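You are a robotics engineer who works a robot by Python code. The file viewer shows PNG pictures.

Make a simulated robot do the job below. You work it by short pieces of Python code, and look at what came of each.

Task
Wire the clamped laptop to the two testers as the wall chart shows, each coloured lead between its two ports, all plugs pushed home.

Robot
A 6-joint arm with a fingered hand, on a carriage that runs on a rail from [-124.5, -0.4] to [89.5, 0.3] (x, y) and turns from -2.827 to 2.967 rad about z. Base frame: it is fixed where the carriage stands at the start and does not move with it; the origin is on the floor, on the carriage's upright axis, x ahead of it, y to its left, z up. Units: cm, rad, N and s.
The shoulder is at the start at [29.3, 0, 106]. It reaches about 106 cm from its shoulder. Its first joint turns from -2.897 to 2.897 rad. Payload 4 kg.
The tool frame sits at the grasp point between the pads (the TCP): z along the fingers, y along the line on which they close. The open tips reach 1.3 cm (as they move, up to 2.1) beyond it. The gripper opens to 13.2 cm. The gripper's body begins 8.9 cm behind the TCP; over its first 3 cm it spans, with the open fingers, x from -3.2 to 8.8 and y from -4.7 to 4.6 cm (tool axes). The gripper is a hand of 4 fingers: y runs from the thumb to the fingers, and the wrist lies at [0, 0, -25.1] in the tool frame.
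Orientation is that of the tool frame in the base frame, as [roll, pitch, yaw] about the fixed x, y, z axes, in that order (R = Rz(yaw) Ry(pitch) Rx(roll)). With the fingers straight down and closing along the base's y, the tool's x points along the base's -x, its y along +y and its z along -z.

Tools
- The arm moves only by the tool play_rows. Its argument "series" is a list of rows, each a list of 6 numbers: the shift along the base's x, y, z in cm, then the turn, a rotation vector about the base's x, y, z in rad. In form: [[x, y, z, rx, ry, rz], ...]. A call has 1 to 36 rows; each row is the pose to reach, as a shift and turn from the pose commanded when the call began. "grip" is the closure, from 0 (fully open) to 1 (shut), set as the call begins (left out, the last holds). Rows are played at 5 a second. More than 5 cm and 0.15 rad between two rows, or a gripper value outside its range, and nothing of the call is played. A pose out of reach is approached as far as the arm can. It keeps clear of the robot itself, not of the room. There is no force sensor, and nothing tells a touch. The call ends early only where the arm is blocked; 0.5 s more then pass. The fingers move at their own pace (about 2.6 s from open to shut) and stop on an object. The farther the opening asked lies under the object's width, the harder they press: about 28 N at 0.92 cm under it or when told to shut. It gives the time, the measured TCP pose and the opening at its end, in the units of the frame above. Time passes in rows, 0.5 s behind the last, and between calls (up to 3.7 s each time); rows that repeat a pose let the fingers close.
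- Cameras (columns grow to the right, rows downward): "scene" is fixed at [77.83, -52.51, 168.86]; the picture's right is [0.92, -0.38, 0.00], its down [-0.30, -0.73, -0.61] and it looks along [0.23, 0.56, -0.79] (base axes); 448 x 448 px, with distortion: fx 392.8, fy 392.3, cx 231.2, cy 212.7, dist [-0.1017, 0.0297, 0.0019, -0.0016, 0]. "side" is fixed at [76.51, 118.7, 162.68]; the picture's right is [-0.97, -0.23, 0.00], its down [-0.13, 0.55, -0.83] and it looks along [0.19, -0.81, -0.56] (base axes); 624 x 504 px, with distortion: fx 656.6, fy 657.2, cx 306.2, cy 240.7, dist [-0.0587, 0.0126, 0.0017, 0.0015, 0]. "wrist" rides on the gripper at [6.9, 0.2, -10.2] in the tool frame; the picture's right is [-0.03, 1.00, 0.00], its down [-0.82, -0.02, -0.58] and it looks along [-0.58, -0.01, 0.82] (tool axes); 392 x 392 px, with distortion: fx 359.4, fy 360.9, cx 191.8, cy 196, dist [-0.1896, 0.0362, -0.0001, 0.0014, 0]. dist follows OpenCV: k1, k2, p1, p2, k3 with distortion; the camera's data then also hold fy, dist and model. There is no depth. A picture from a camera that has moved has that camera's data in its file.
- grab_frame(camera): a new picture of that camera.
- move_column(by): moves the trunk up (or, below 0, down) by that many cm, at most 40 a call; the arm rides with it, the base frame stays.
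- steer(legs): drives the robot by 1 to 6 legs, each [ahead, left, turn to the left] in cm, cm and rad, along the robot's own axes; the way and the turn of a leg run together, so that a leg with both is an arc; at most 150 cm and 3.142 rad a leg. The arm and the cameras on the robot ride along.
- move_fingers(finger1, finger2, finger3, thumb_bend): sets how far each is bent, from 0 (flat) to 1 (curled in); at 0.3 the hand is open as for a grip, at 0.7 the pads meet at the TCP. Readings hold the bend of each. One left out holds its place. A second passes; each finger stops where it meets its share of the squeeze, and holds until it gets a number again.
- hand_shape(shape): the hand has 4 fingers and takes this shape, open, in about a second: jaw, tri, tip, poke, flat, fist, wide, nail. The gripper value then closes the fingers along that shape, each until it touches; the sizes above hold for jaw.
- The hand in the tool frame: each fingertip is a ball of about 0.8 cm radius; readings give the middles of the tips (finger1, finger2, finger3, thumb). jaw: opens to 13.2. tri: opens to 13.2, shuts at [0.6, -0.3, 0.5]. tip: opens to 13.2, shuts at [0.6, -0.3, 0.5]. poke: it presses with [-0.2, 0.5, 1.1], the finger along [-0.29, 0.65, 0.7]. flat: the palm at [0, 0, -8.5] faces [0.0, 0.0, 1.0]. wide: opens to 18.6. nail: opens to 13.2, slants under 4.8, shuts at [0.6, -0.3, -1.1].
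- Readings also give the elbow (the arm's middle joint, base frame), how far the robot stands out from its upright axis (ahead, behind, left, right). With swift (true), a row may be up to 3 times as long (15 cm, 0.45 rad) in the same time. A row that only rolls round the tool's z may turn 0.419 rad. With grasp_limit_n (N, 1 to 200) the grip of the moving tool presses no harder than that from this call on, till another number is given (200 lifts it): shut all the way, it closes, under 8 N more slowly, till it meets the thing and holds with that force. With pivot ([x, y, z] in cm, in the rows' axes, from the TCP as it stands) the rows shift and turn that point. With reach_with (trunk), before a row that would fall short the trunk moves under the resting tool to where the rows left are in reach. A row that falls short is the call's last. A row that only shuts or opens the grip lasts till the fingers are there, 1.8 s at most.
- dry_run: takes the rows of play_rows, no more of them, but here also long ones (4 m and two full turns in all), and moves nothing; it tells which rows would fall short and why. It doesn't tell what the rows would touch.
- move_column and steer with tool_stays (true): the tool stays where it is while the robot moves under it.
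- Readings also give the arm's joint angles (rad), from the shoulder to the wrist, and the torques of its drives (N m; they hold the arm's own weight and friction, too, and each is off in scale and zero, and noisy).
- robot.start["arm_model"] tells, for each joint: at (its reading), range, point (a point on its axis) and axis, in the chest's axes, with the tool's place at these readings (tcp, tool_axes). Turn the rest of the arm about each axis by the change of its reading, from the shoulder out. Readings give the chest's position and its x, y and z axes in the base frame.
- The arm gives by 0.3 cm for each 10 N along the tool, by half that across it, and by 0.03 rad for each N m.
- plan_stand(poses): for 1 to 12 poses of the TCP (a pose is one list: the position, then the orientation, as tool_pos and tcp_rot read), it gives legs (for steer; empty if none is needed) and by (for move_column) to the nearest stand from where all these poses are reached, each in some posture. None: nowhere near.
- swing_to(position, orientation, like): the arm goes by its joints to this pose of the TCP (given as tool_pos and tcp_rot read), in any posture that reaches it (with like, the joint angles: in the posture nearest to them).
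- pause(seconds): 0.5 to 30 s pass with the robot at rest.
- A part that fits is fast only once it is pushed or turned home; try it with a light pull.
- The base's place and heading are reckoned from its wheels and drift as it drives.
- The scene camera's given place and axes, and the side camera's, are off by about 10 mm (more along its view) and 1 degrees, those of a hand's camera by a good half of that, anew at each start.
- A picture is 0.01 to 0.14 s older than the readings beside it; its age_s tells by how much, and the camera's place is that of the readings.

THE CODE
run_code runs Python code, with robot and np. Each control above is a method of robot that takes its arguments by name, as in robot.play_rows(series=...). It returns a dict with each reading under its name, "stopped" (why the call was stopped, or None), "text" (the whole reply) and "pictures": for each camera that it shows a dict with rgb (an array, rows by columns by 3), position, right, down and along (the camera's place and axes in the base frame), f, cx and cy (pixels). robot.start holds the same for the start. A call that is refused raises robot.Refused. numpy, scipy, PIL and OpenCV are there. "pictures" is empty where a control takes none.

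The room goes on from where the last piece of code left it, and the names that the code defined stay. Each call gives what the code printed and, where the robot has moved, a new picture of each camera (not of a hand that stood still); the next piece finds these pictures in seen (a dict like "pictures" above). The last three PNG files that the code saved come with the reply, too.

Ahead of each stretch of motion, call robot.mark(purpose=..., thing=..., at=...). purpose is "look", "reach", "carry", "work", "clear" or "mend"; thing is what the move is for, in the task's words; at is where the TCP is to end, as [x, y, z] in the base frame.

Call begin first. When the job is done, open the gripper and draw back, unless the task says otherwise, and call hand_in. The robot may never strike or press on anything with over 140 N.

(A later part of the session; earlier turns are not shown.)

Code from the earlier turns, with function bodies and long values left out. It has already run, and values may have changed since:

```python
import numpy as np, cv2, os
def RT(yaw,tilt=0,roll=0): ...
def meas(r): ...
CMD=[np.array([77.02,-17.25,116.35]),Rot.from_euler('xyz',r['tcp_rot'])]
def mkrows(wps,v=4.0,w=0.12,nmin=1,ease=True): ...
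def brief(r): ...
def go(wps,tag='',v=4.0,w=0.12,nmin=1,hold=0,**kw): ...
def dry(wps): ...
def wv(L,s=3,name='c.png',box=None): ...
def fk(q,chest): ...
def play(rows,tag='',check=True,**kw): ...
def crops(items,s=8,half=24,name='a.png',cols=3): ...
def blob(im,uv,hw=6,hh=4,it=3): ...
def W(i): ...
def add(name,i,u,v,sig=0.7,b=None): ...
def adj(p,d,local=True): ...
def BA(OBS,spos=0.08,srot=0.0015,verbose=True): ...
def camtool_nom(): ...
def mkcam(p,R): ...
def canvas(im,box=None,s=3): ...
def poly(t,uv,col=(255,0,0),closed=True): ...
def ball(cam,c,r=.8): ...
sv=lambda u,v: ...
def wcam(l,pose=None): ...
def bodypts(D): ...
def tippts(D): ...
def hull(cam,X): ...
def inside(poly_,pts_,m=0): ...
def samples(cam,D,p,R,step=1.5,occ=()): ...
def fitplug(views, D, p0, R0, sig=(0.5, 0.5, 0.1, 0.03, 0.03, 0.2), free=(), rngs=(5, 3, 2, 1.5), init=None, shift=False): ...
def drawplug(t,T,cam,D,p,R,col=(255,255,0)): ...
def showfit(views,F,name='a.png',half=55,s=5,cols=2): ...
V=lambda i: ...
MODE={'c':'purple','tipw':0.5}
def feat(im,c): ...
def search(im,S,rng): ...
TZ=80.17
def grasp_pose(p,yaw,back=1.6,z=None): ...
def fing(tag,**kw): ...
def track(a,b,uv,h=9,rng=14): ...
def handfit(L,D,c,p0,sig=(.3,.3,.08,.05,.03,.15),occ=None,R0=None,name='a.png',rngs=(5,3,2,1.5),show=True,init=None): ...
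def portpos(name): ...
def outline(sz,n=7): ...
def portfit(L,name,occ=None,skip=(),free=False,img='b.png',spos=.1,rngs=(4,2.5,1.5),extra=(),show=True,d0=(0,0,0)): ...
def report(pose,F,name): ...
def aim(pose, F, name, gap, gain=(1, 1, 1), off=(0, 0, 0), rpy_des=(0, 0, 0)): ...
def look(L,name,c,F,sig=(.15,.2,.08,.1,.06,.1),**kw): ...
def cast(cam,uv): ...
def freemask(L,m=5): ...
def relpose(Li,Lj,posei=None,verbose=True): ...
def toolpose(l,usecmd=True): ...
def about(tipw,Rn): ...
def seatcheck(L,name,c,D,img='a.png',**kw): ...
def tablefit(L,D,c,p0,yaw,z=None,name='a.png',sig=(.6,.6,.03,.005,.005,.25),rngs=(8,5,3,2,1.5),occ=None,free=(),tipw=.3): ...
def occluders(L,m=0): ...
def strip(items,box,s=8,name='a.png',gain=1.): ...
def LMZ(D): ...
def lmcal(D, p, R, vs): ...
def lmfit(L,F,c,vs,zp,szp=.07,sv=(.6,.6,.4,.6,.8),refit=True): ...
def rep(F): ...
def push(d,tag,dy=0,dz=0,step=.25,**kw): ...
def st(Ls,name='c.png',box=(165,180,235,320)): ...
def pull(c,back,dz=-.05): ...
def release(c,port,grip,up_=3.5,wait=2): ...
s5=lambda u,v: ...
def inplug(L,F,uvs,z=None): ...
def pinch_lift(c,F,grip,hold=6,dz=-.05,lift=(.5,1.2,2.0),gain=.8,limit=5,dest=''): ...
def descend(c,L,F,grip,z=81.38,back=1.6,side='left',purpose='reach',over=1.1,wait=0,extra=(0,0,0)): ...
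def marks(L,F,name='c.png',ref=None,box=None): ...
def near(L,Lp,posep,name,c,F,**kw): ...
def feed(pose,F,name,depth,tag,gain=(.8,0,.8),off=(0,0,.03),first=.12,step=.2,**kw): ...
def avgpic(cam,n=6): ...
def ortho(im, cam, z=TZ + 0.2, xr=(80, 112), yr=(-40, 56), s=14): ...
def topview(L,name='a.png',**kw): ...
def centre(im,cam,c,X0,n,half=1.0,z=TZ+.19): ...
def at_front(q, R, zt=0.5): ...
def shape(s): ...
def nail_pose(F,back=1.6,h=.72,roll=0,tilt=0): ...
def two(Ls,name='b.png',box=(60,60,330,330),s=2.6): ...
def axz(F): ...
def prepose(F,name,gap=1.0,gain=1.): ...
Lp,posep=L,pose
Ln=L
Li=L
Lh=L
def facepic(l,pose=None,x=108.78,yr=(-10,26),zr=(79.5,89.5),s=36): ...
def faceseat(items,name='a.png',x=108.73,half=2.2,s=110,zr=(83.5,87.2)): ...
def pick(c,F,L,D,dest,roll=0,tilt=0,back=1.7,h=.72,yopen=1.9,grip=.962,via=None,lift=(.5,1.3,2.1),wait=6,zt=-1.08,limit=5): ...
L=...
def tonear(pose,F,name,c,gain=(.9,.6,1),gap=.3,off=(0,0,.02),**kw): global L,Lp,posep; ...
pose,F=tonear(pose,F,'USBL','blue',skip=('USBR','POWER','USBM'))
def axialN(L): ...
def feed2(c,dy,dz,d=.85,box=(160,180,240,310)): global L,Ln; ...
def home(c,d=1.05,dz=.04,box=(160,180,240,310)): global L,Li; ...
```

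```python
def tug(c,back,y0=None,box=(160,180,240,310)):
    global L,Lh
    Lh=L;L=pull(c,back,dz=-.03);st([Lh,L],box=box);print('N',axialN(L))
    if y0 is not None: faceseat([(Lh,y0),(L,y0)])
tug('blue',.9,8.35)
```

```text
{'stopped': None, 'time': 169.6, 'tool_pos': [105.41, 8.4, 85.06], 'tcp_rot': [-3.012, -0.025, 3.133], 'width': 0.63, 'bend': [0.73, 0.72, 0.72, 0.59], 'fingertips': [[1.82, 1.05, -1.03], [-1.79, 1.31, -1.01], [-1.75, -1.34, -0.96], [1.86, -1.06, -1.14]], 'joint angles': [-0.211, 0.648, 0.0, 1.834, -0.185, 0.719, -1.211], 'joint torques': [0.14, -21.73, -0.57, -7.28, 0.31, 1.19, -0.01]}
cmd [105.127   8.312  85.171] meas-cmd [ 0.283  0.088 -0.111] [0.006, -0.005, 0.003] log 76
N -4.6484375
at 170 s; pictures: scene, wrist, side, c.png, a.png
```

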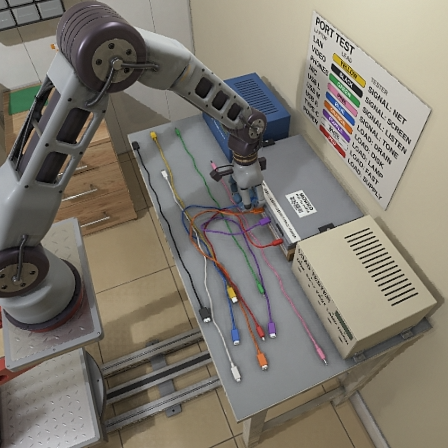

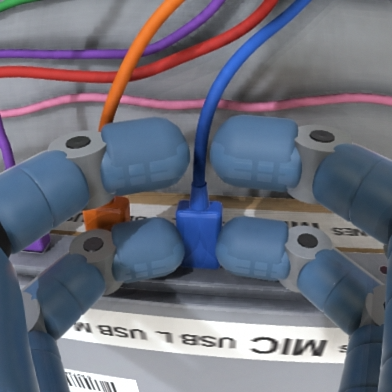

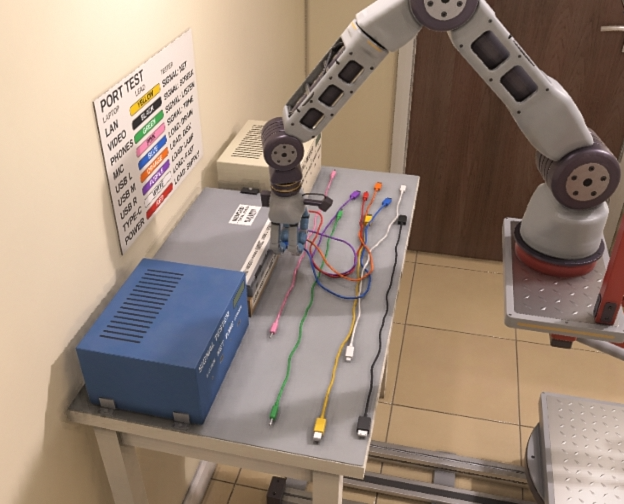

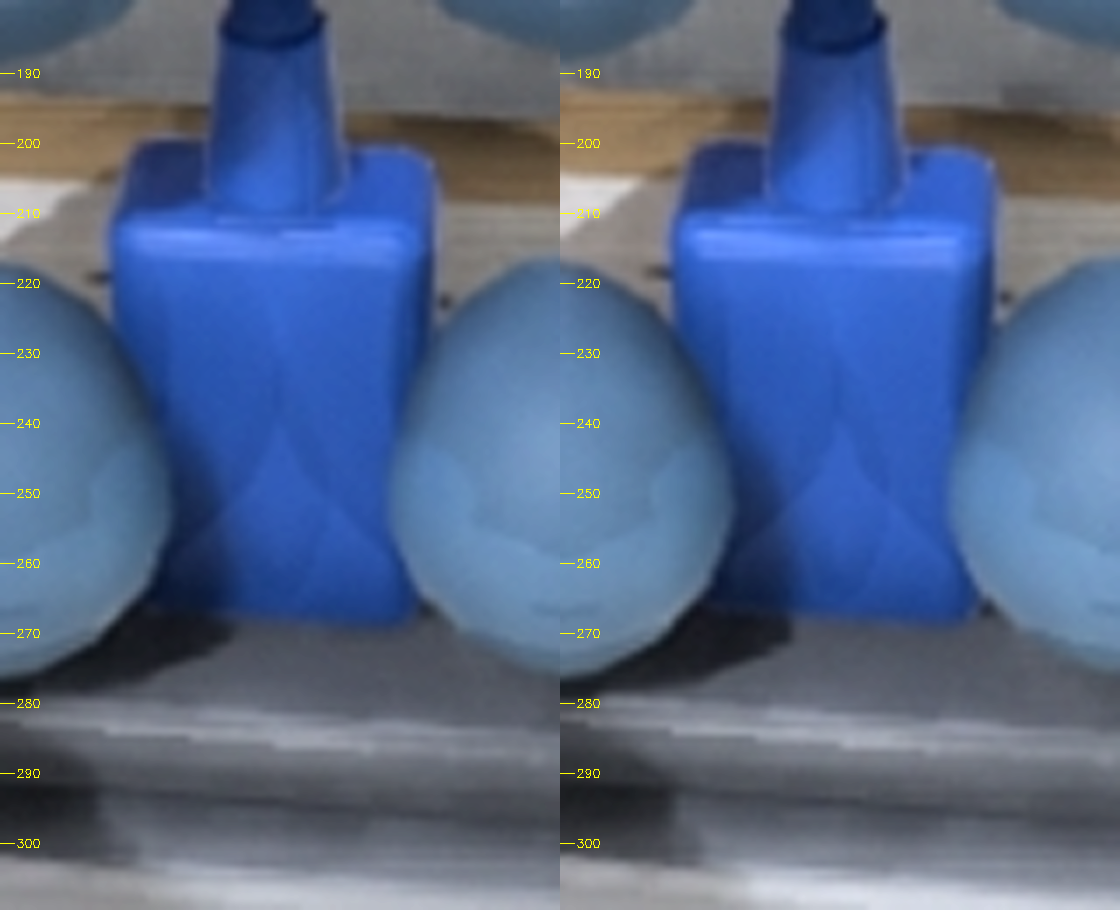

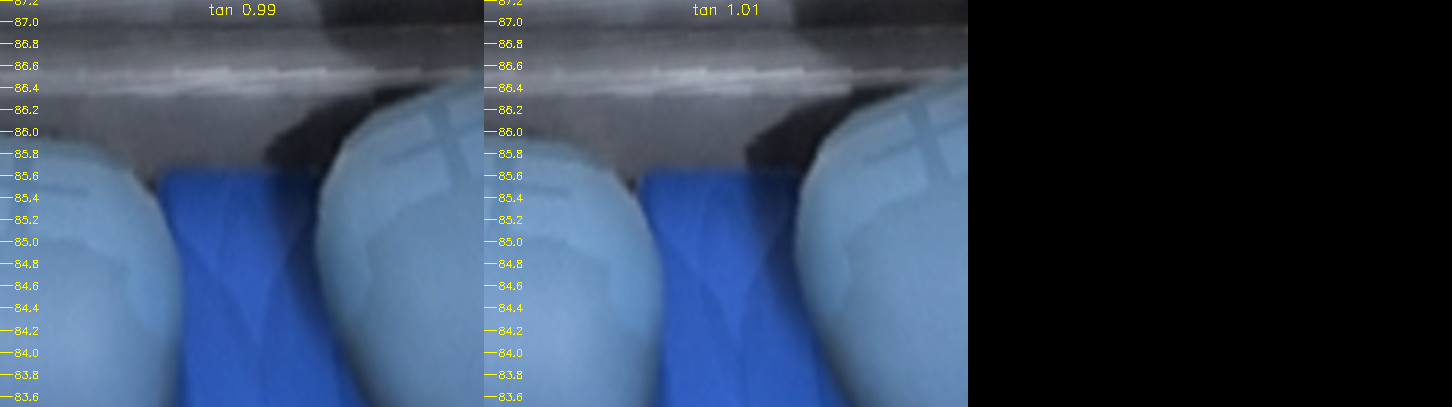

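```python
def letgo(c,port,grip,up_=4.0,dx=.25,side=0):
    global L
    robot.mark(purpose='clear',thing='%s plug in %s'%(c,port),at=(CMD[0]+[-1.2,side,up_]).tolist())
    L=play([[dx,0,0,0,0,0]]*3+[[dx,0,.4,0,0,0],[dx-.1,0,1.3,0,0,0],[-.4,side*.3,up_*.65,0,0,0],[-1.2,side,up_,0,0,0]],'off_'+c,grip=grip,grasp_limit_n=200)
    faceseat([(L,portpos(port)[0][1])],x=portpos(port)[0][0]);topview(L,'b.png',s=15);wv(L)
letgo('blue','USBL',.835)
```

```text
{'stopped': None, 'time': 171.4, 'tool_pos': [103.84, 8.27, 89.21], 'tcp_rot': [-3.012, -0.025, 3.133], 'width': 1.96, 'bend': [0.69, 0.7, 0.7, 0.53], 'fingertips': [[1.77, 1.85, -1.05], [-1.82, 1.8, -1.08], [-1.77, -1.8, -1.12], [1.79, -1.95, -1.14]], 'joint angles': [-0.216, 0.559, 0.0, 1.868, -0.173, 0.777, -1.218], 'joint torques': [-0.21, -19.54, -0.2, -9.81, 0.05, 0.11, -0.01]}
cmd [103.927   8.312  89.171] meas-cmd [-0.087 -0.042  0.039] [0.006, -0.005, 0.003] log 77
at 171 s; pictures: scene, wrist, side, a.png, b.png, c.png
```

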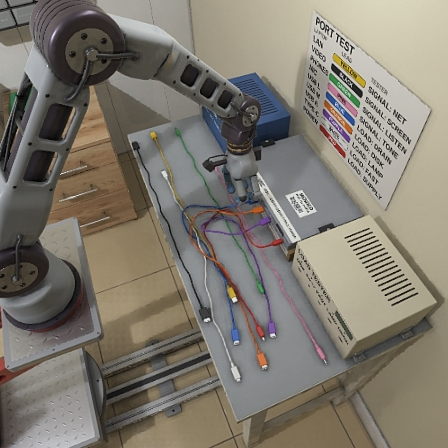

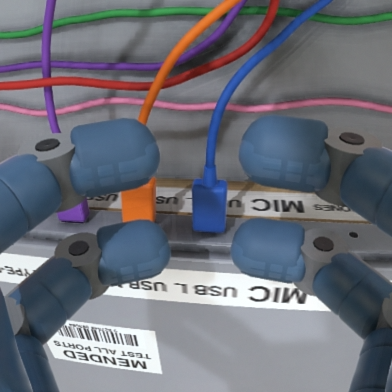

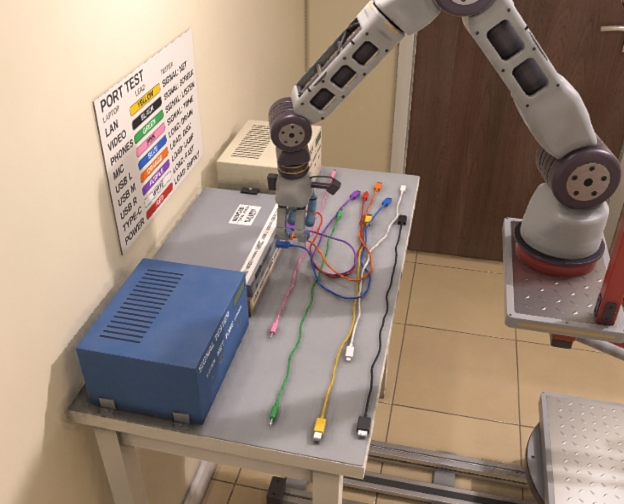

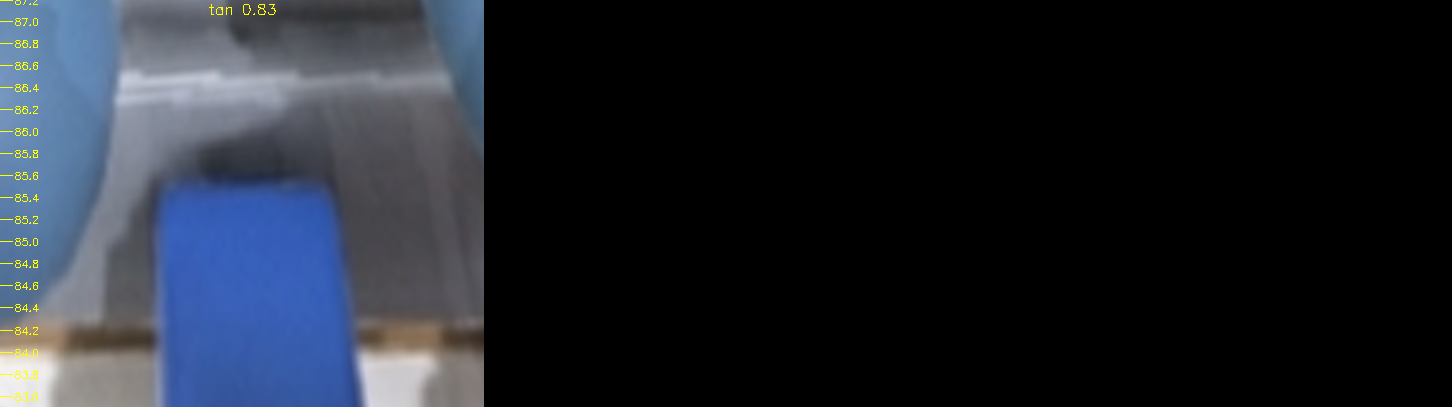

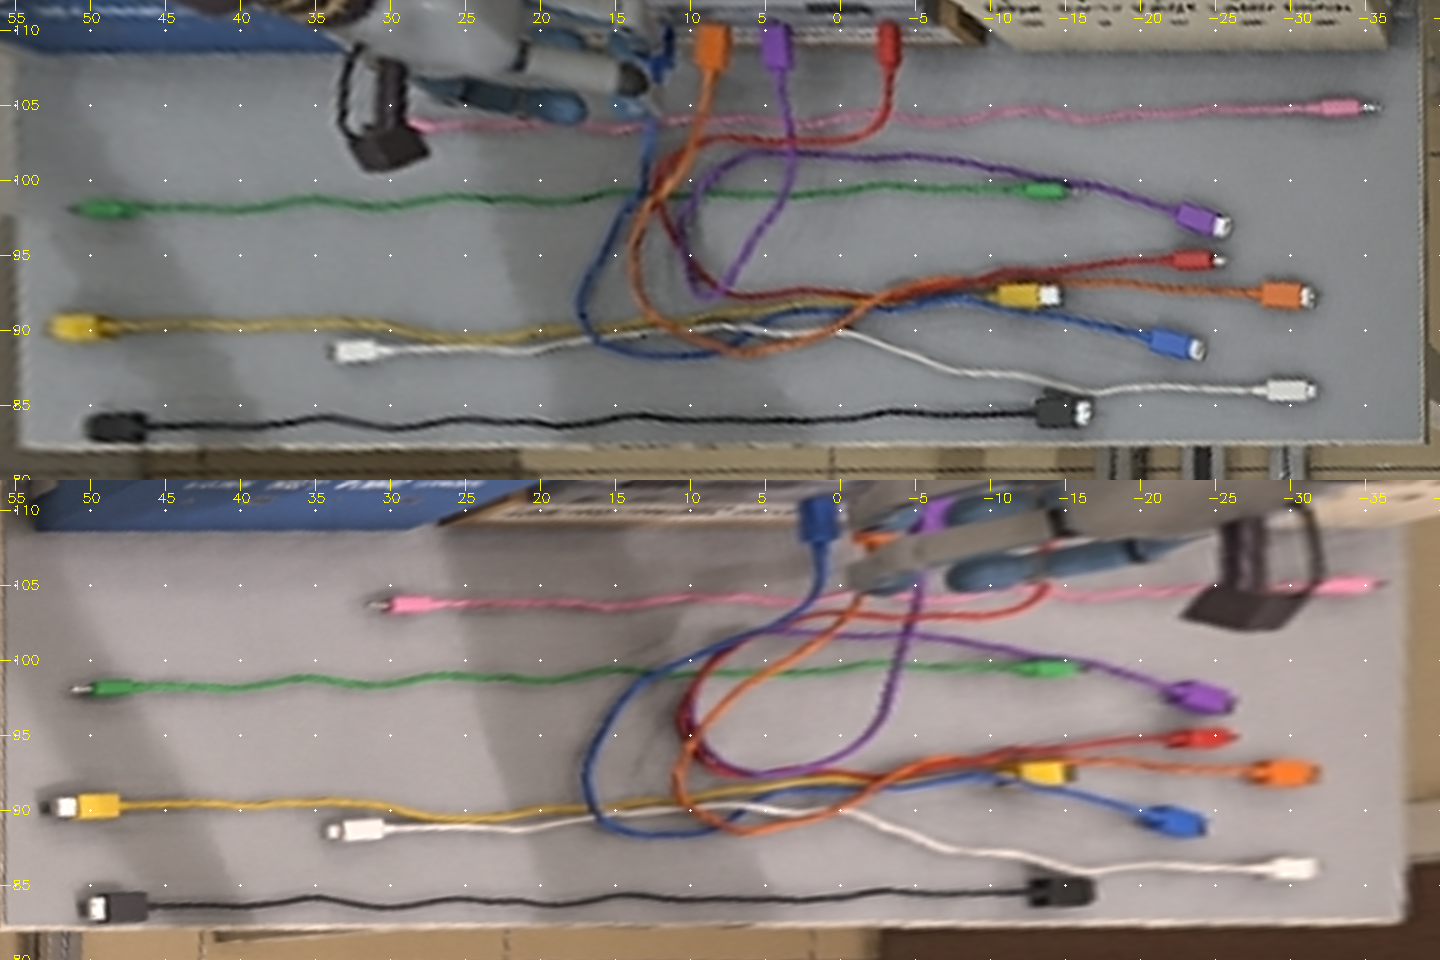

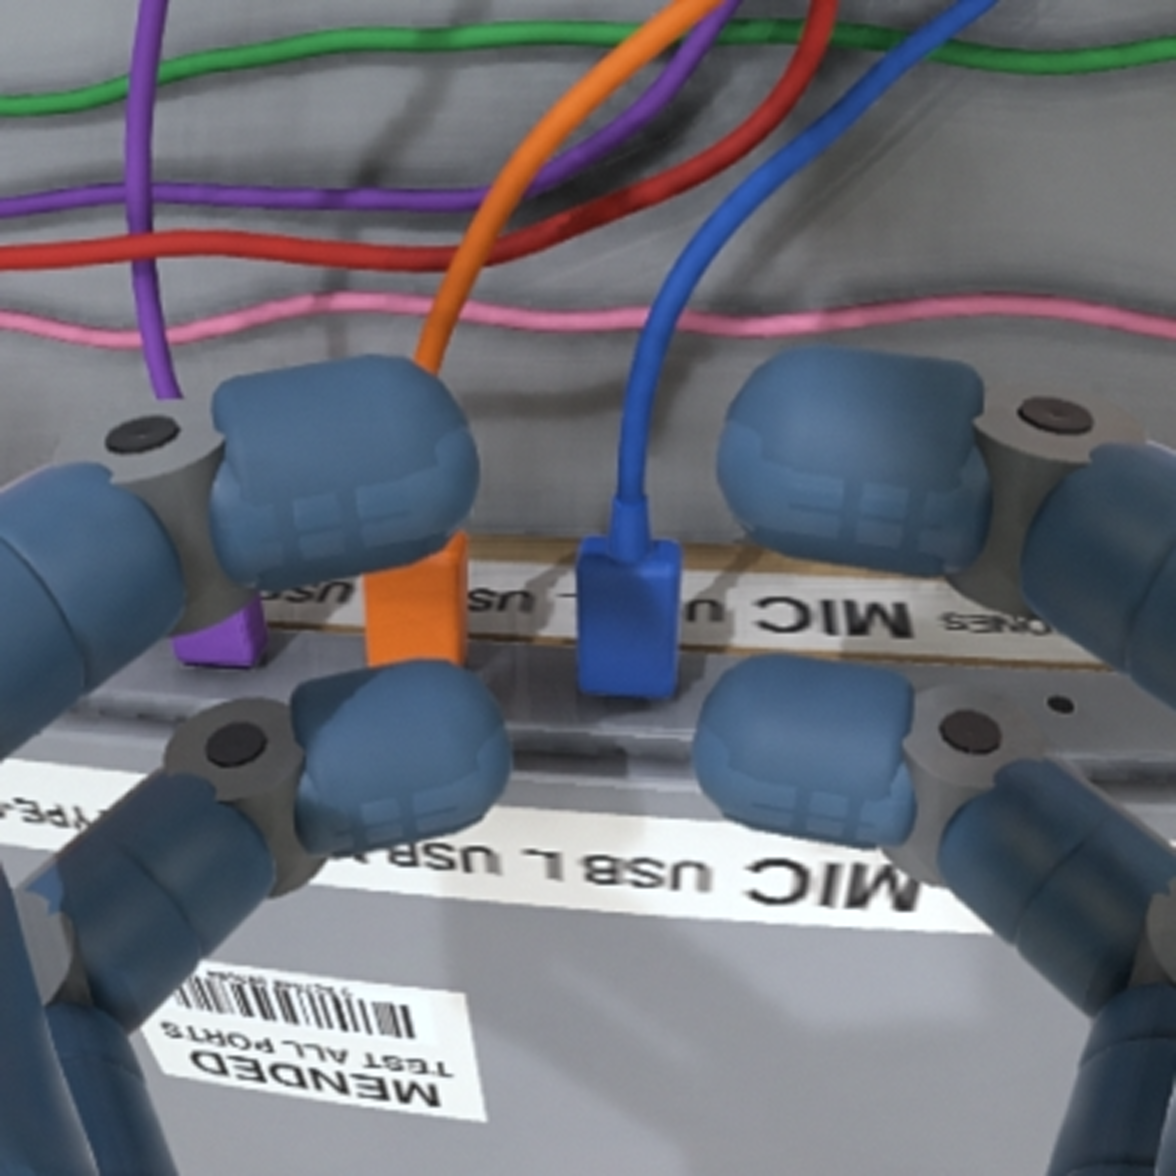

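```python
USBC=dict(L=2.64,W=1.27,H=.77,r=.2,l=.65,w=.83,h=.27,c=.15)
Fw=dict(p=np.array([88.77,33.03,TZ+.4]),yaw=1.596)
g,R=nail_pose(Fw,back=1.7,h=1.14)
robot.mark(purpose='reach',thing='white lead, left plug',at=g.tolist())
L=go([([100.5,13,89.7],RT(.35,0,-.08)),([91.5,25,86.3],RT(1.3)),(g+[0,-.3,2.2],R)],'hover_white',v=4.0,w=.135,grip=.856,grasp_limit_n=200)
Fw=tablefit(L,USBC,'white',Fw['p'],Fw['yaw'],name='b.png',free=('L','W','H','l','w'));wv(L)
```

```text
{'stopped': None, 'time': 174.5, 'tool_pos': [88.91, 29.29, 82.36], 'tcp_rot': [3.14, -0.003, -1.546], 'width': 1.93, 'bend': [0.7, 0.7, 0.7, 0.54], 'fingertips': [[1.77, 1.82, -1.16], [-1.77, 1.68, -1.1], [-1.84, -1.72, -1.14], [1.83, -1.8, -1.09]], 'joint angles': [-0.674, 0.576, 0.0, 2.101, -0.003, 0.468, -2.489], 'joint torques': [0.33, -19.32, -0.28, -7.43, 0.12, -0.08, -0.04]}
cmd [88.858 29.231 82.43 ] meas-cmd [ 0.052  0.059 -0.07 ] [-0.003, 0.002, -0.0] log 78
{'L': 2.676, 'W': 1.301, 'H': 0.792, 'r': 0.2, 'l': 0.602, 'w': 0.821, 'h': 0.27, 'c': 0.15} p [88.716 33.249 80.566] rpy [-0.    -0.     1.617] sd [0.075 0.009 0.03  0.005 0.005 0.006] rms 0.08
at 175 s; pictures: scene, wrist, side, b.png, c.png
```

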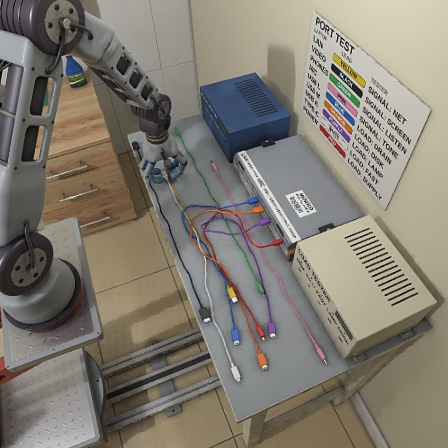

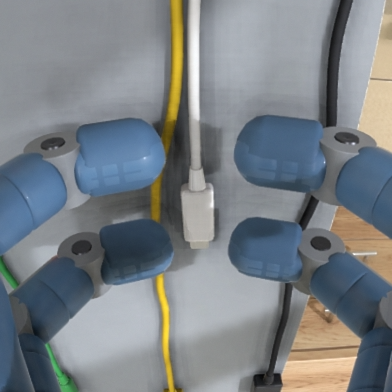

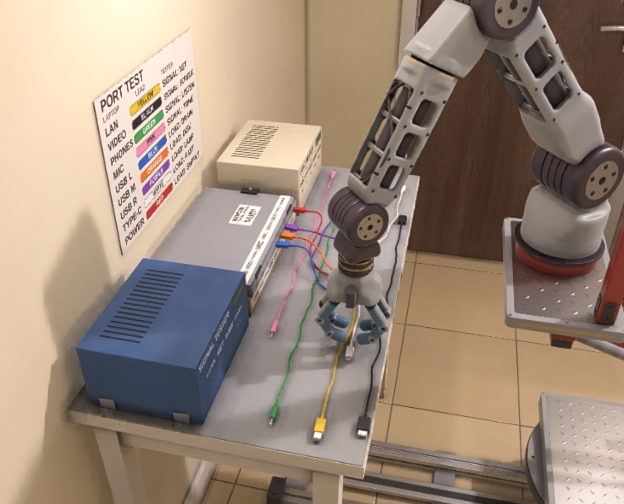

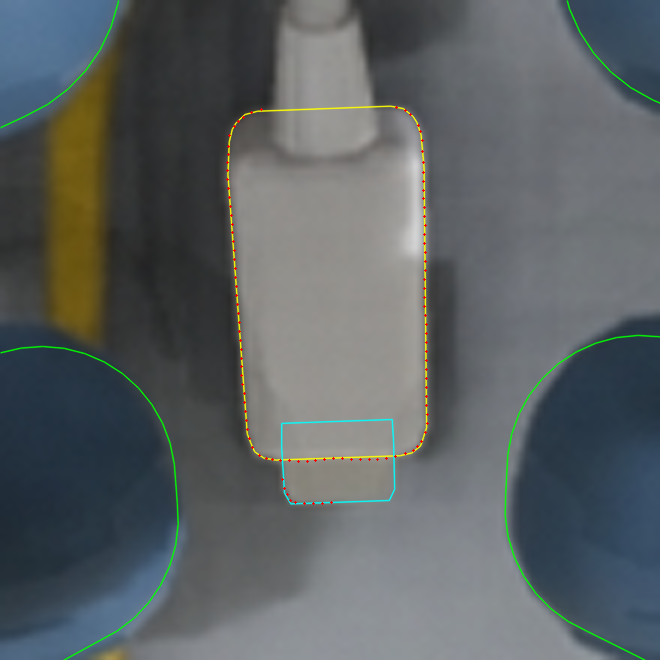

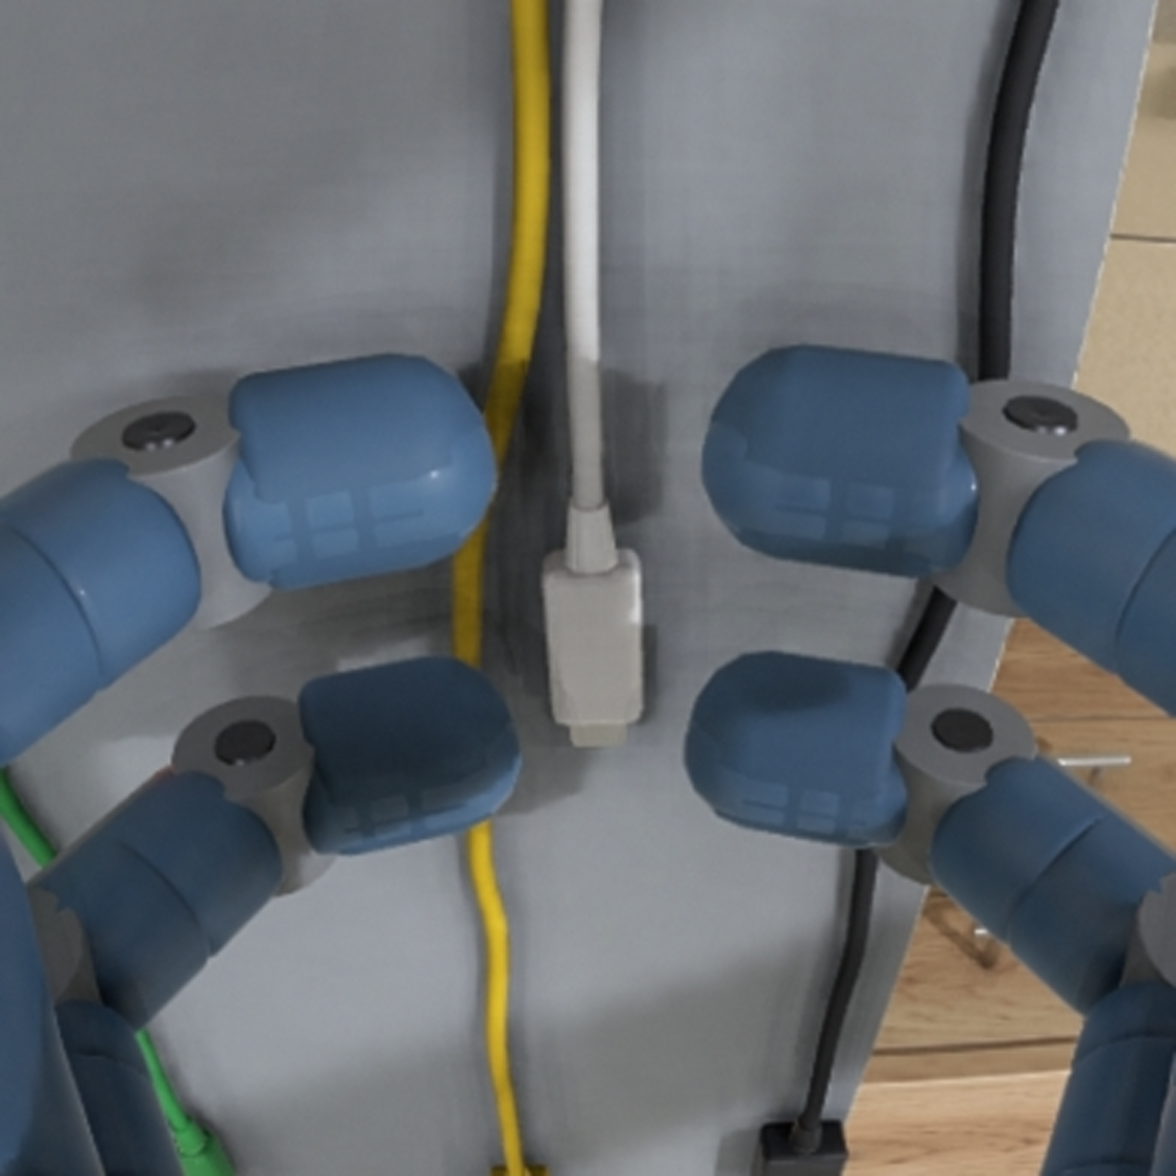

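```python
USBC=dict(L=2.66,W=1.29,H=.78,r=.2,l=.62,w=.825,h=.27,c=.15,lm=np.array([-3.62,-2.68,-.047,.625,-2.6]))
L,F=pick('white',Fw,L,USBC,'TYPEC',h=1.13,grip=.985,lift=(.5,1.1,1.7))
```

```text
{'stopped': None, 'time': 175.8, 'tool_pos': [88.76, 29.74, 80.14], 'tcp_rot': [3.141, -0.001, -1.523], 'width': 1.93, 'bend': [0.7, 0.7, 0.7, 0.54], 'fingertips': [[1.77, 1.82, -1.16], [-1.77, 1.68, -1.1], [-1.84, -1.72, -1.14], [1.83, -1.8, -1.09]], 'joint angles': [-0.681, 0.628, 0.0, 2.089, -0.003, 0.426, -2.505], 'joint torques': [-0.18, -19.78, -0.51, -7.02, 0.04, -0.08, 0.0]}
cmd [88.907 29.708 80.19 ] meas-cmd [-0.147  0.032 -0.05 ] [-0.001, 0.001, 0.001] log 79
{'stopped': None, 'time': 178.8, 'tool_pos': [88.9, 29.8, 81.92], 'tcp_rot': [-3.141, -0.001, -1.523], 'width': 0.2, 'bend': [0.76, 0.73, 0.73, 0.86], 'fingertips': [[1.8, 0.43, -1.15], [-1.85, 1.19, -1.12], [-1.75, -1.08, -1.08], [1.82, -0.66, -1.03]], 'joint angles': [-0.681, 0.592, 0.0, 2.091, -0.003, 0.461, -2.505], 'joint torques': [-0.3, -18.73, -0.09, -7.65, 0.0, 0.01, 0.03]}
cmd [88.907 29.708 81.89 ] meas-cmd [-0.007  0.092  0.03 ] [-0.001, -0.001, 0.001] log 80
in hand p [-3.403  0.023 -0.409] rpy(level hand) [-0.041 -0.031  0.009] sd [0.064 0.05  0.056 0.04  0.024 0.021] rms 0.17
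axis z -0.35964647189283105
at 179 s; pictures: scene, wrist, side, b.png, a.png
```

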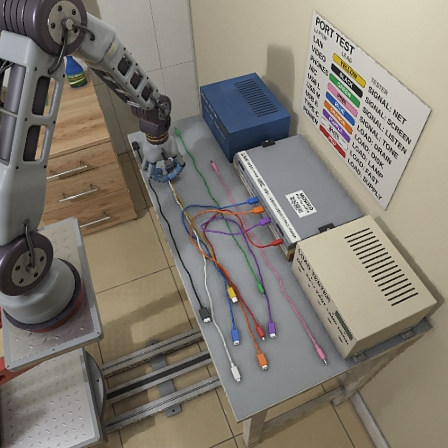

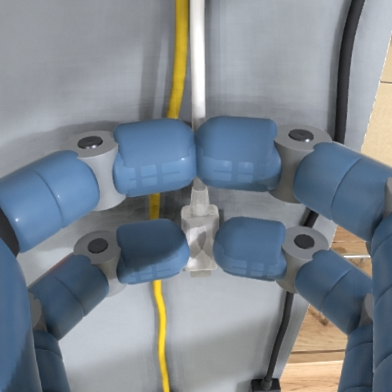

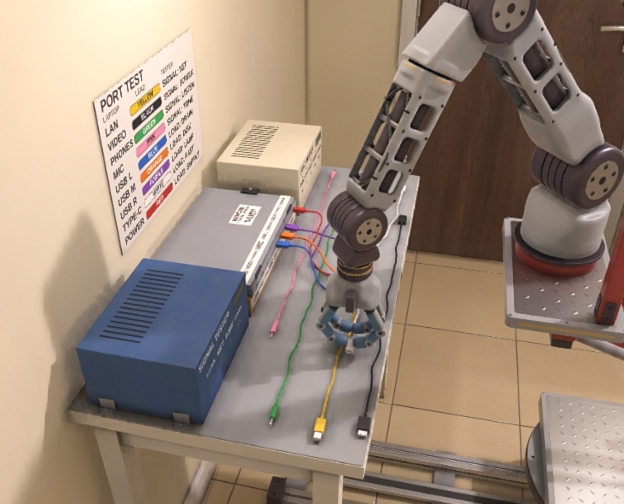

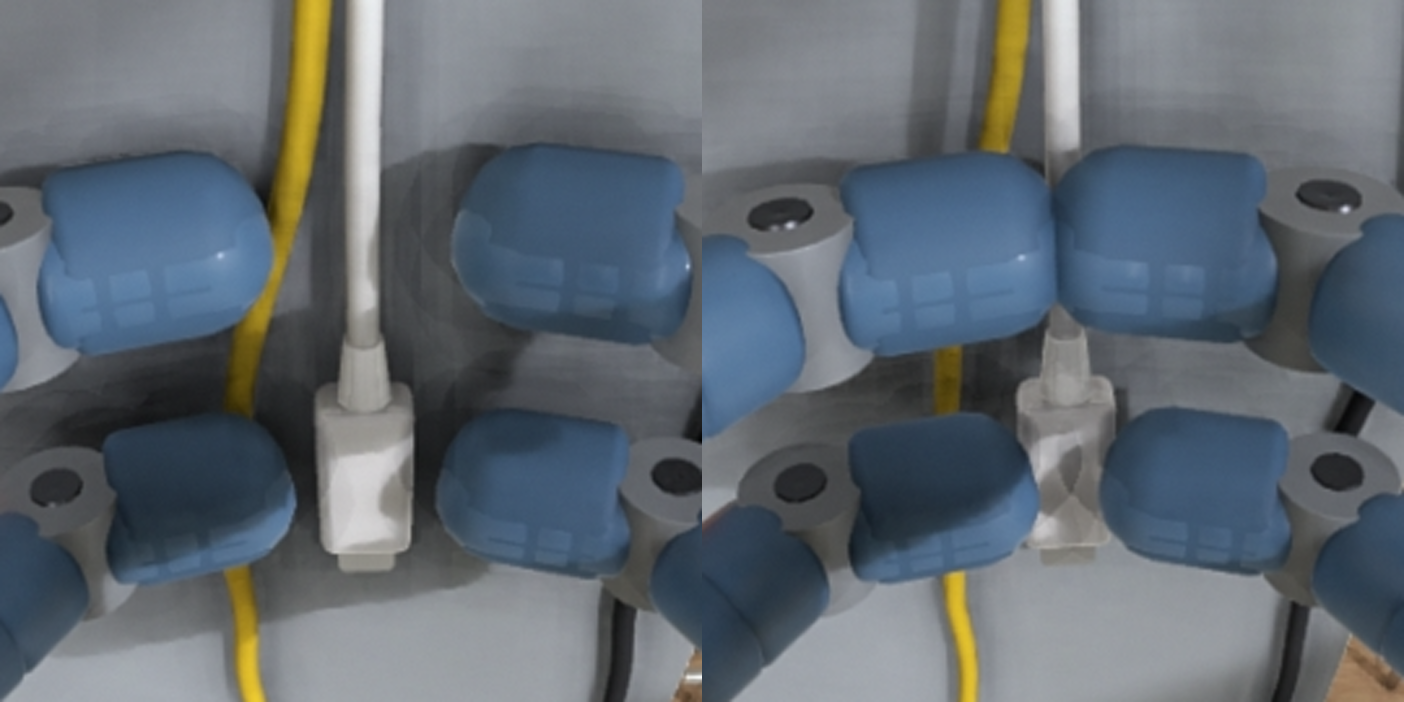

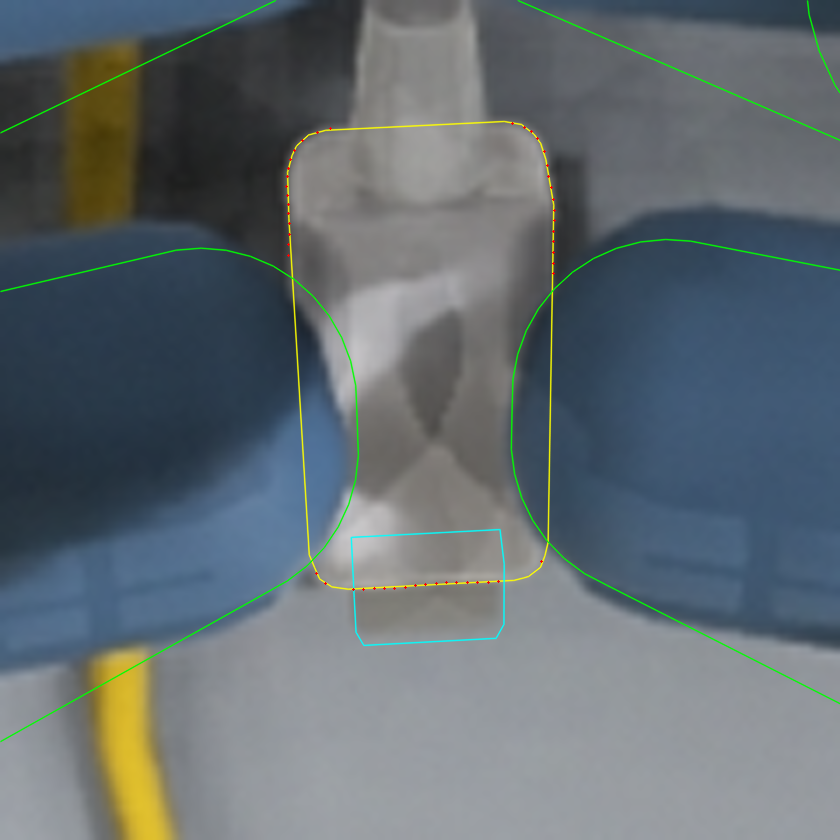

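```python
def firm(c,F,d,R=None,grip=None,n=3):
    global L
    Lq=L;L=go([(CMD[0]+np.array(d,float),R or CMD[1])],'firm_'+c,nmin=n,grip=grip,grasp_limit_n=200);two([Lq,L])
    F=handfit(L,F['D'],c,F['p'],sig=(.2,.3,.15,.15,.1,.1),occ=occluders(L),R0=F['R']);print('axis z',axz(F));return F
F=firm('white',F,[-.6,-1.0,.6],grip=.985)
```

```text
{'stopped': None, 'time': 179.9, 'tool_pos': [88.28, 28.74, 82.45], 'tcp_rot': [-3.141, -0.001, -1.523], 'width': 0.04, 'bend': [0.77, 0.73, 0.73, 0.86], 'fingertips': [[1.85, 0.39, -1.13], [-1.85, 1.19, -1.12], [-1.75, -1.08, -1.08], [1.8, -0.47, -1.15]], 'joint angles': [-0.672, 0.564, 0.0, 2.124, -0.002, 0.456, -2.513], 'joint torques': [0.14, -18.07, -0.39, -7.74, -0.02, 0.03, -0.03]}
cmd [88.307 28.708 82.49 ] meas-cmd [-0.027  0.032 -0.04 ] [-0.001, -0.001, 0.001] log 81
in hand p [-3.391  0.041 -0.43 ] rpy(level hand) [-0.041 -0.037  0.008] sd [0.095 0.055 0.088 0.05  0.032 0.023] rms 0.07
axis z -0.37113159802049056
at 180 s; pictures: scene, wrist, side, b.png, a.png
```

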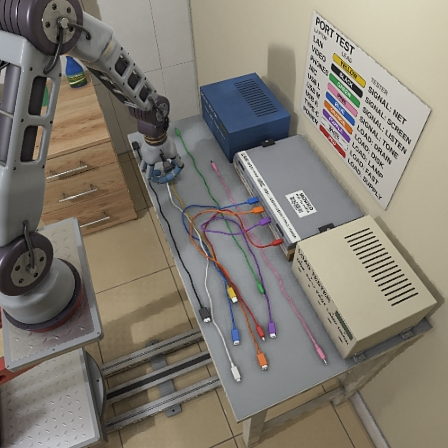

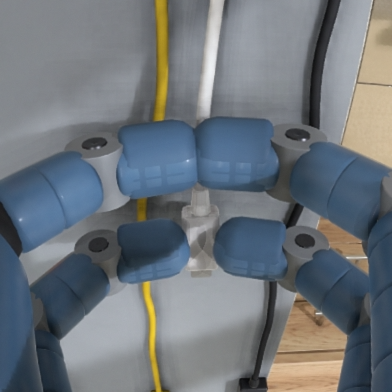

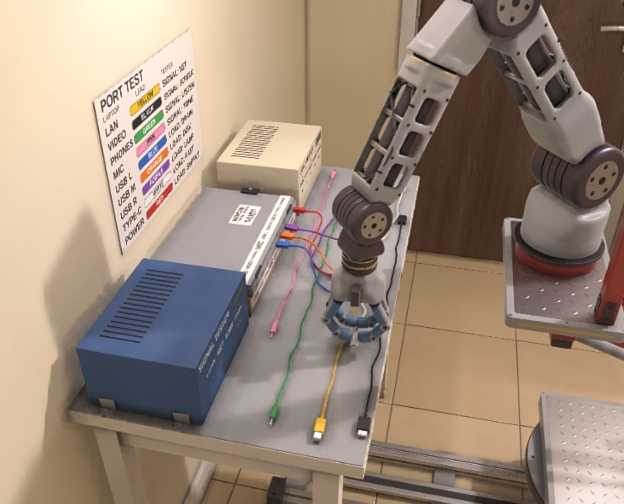

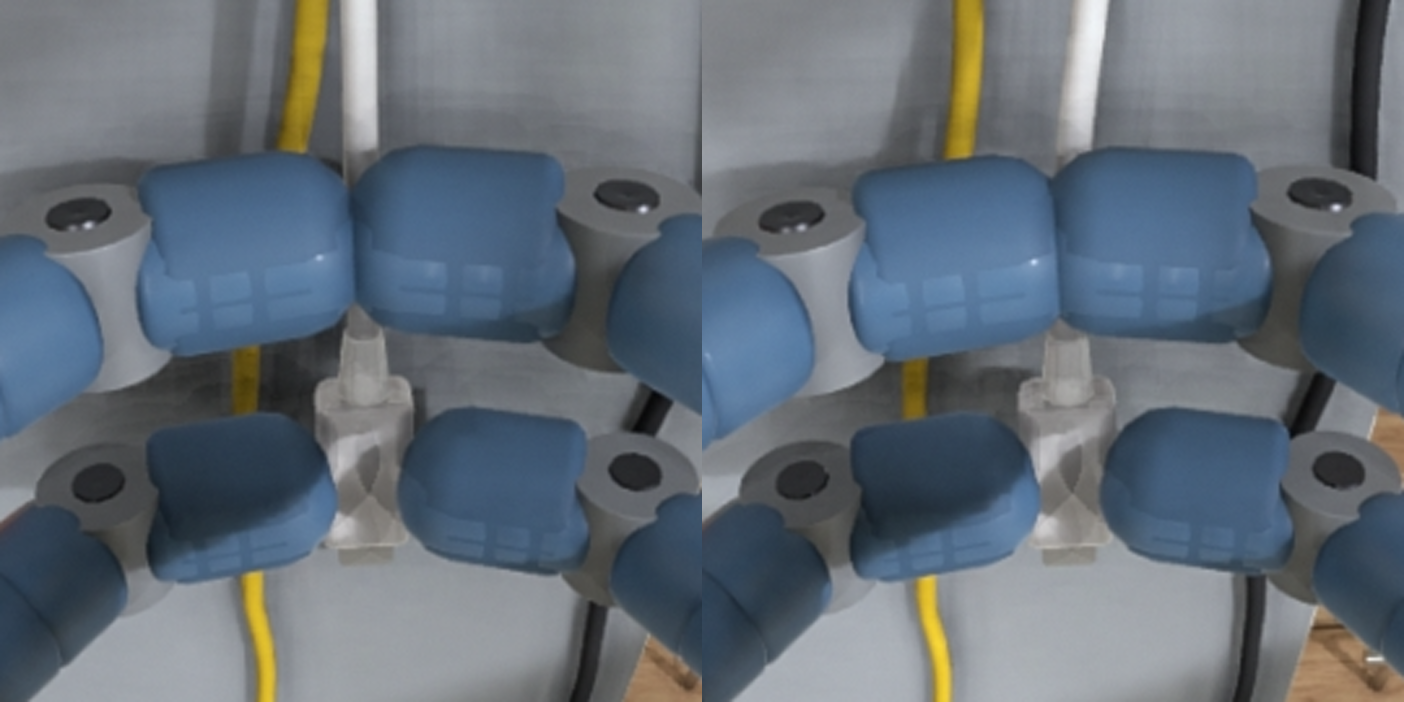

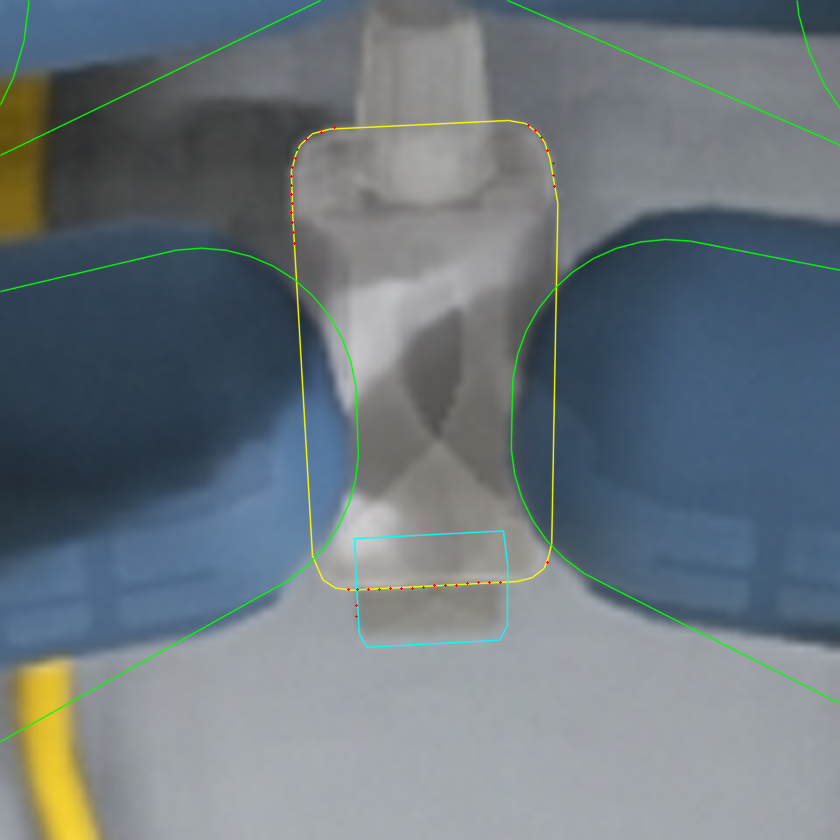

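```python
g,R=prepose(F,'TYPEC',1.1)
robot.mark(purpose='carry',thing='white lead, left plug to TYPE-C',at=g.tolist())
L=go([([88.3,23,88],RT(1.2)),([92,11,92],RT(.45)),([99,1,91.5],RT(.02)),(g+[-.8,-.4,3.6],R)],'over_white',v=3.0,w=.125)
topview(L,'b.png',s=15);wv(L)
```

```text
{'stopped': None, 'time': 183.9, 'tool_pos': [102.9, -2.75, 88.32], 'tcp_rot': [3.113, 0.001, 3.136], 'width': 0.04, 'bend': [0.77, 0.73, 0.73, 0.86], 'fingertips': [[1.85, 0.39, -1.13], [-1.85, 1.19, -1.12], [-1.75, -1.08, -1.08], [1.87, -0.56, -1.19]], 'joint angles': [0.073, 0.52, 0.0, 1.963, 0.051, 0.66, -1.679], 'joint torques': [0.49, -18.0, -0.09, -9.0, -0.03, -0.11, -0.01]}
cmd [102.82   -2.851  88.416] meas-cmd [ 0.08   0.101 -0.096] [0.0, -0.001, 0.002] log 82
at 185 s; pictures: scene, wrist, side, b.png, c.png
```

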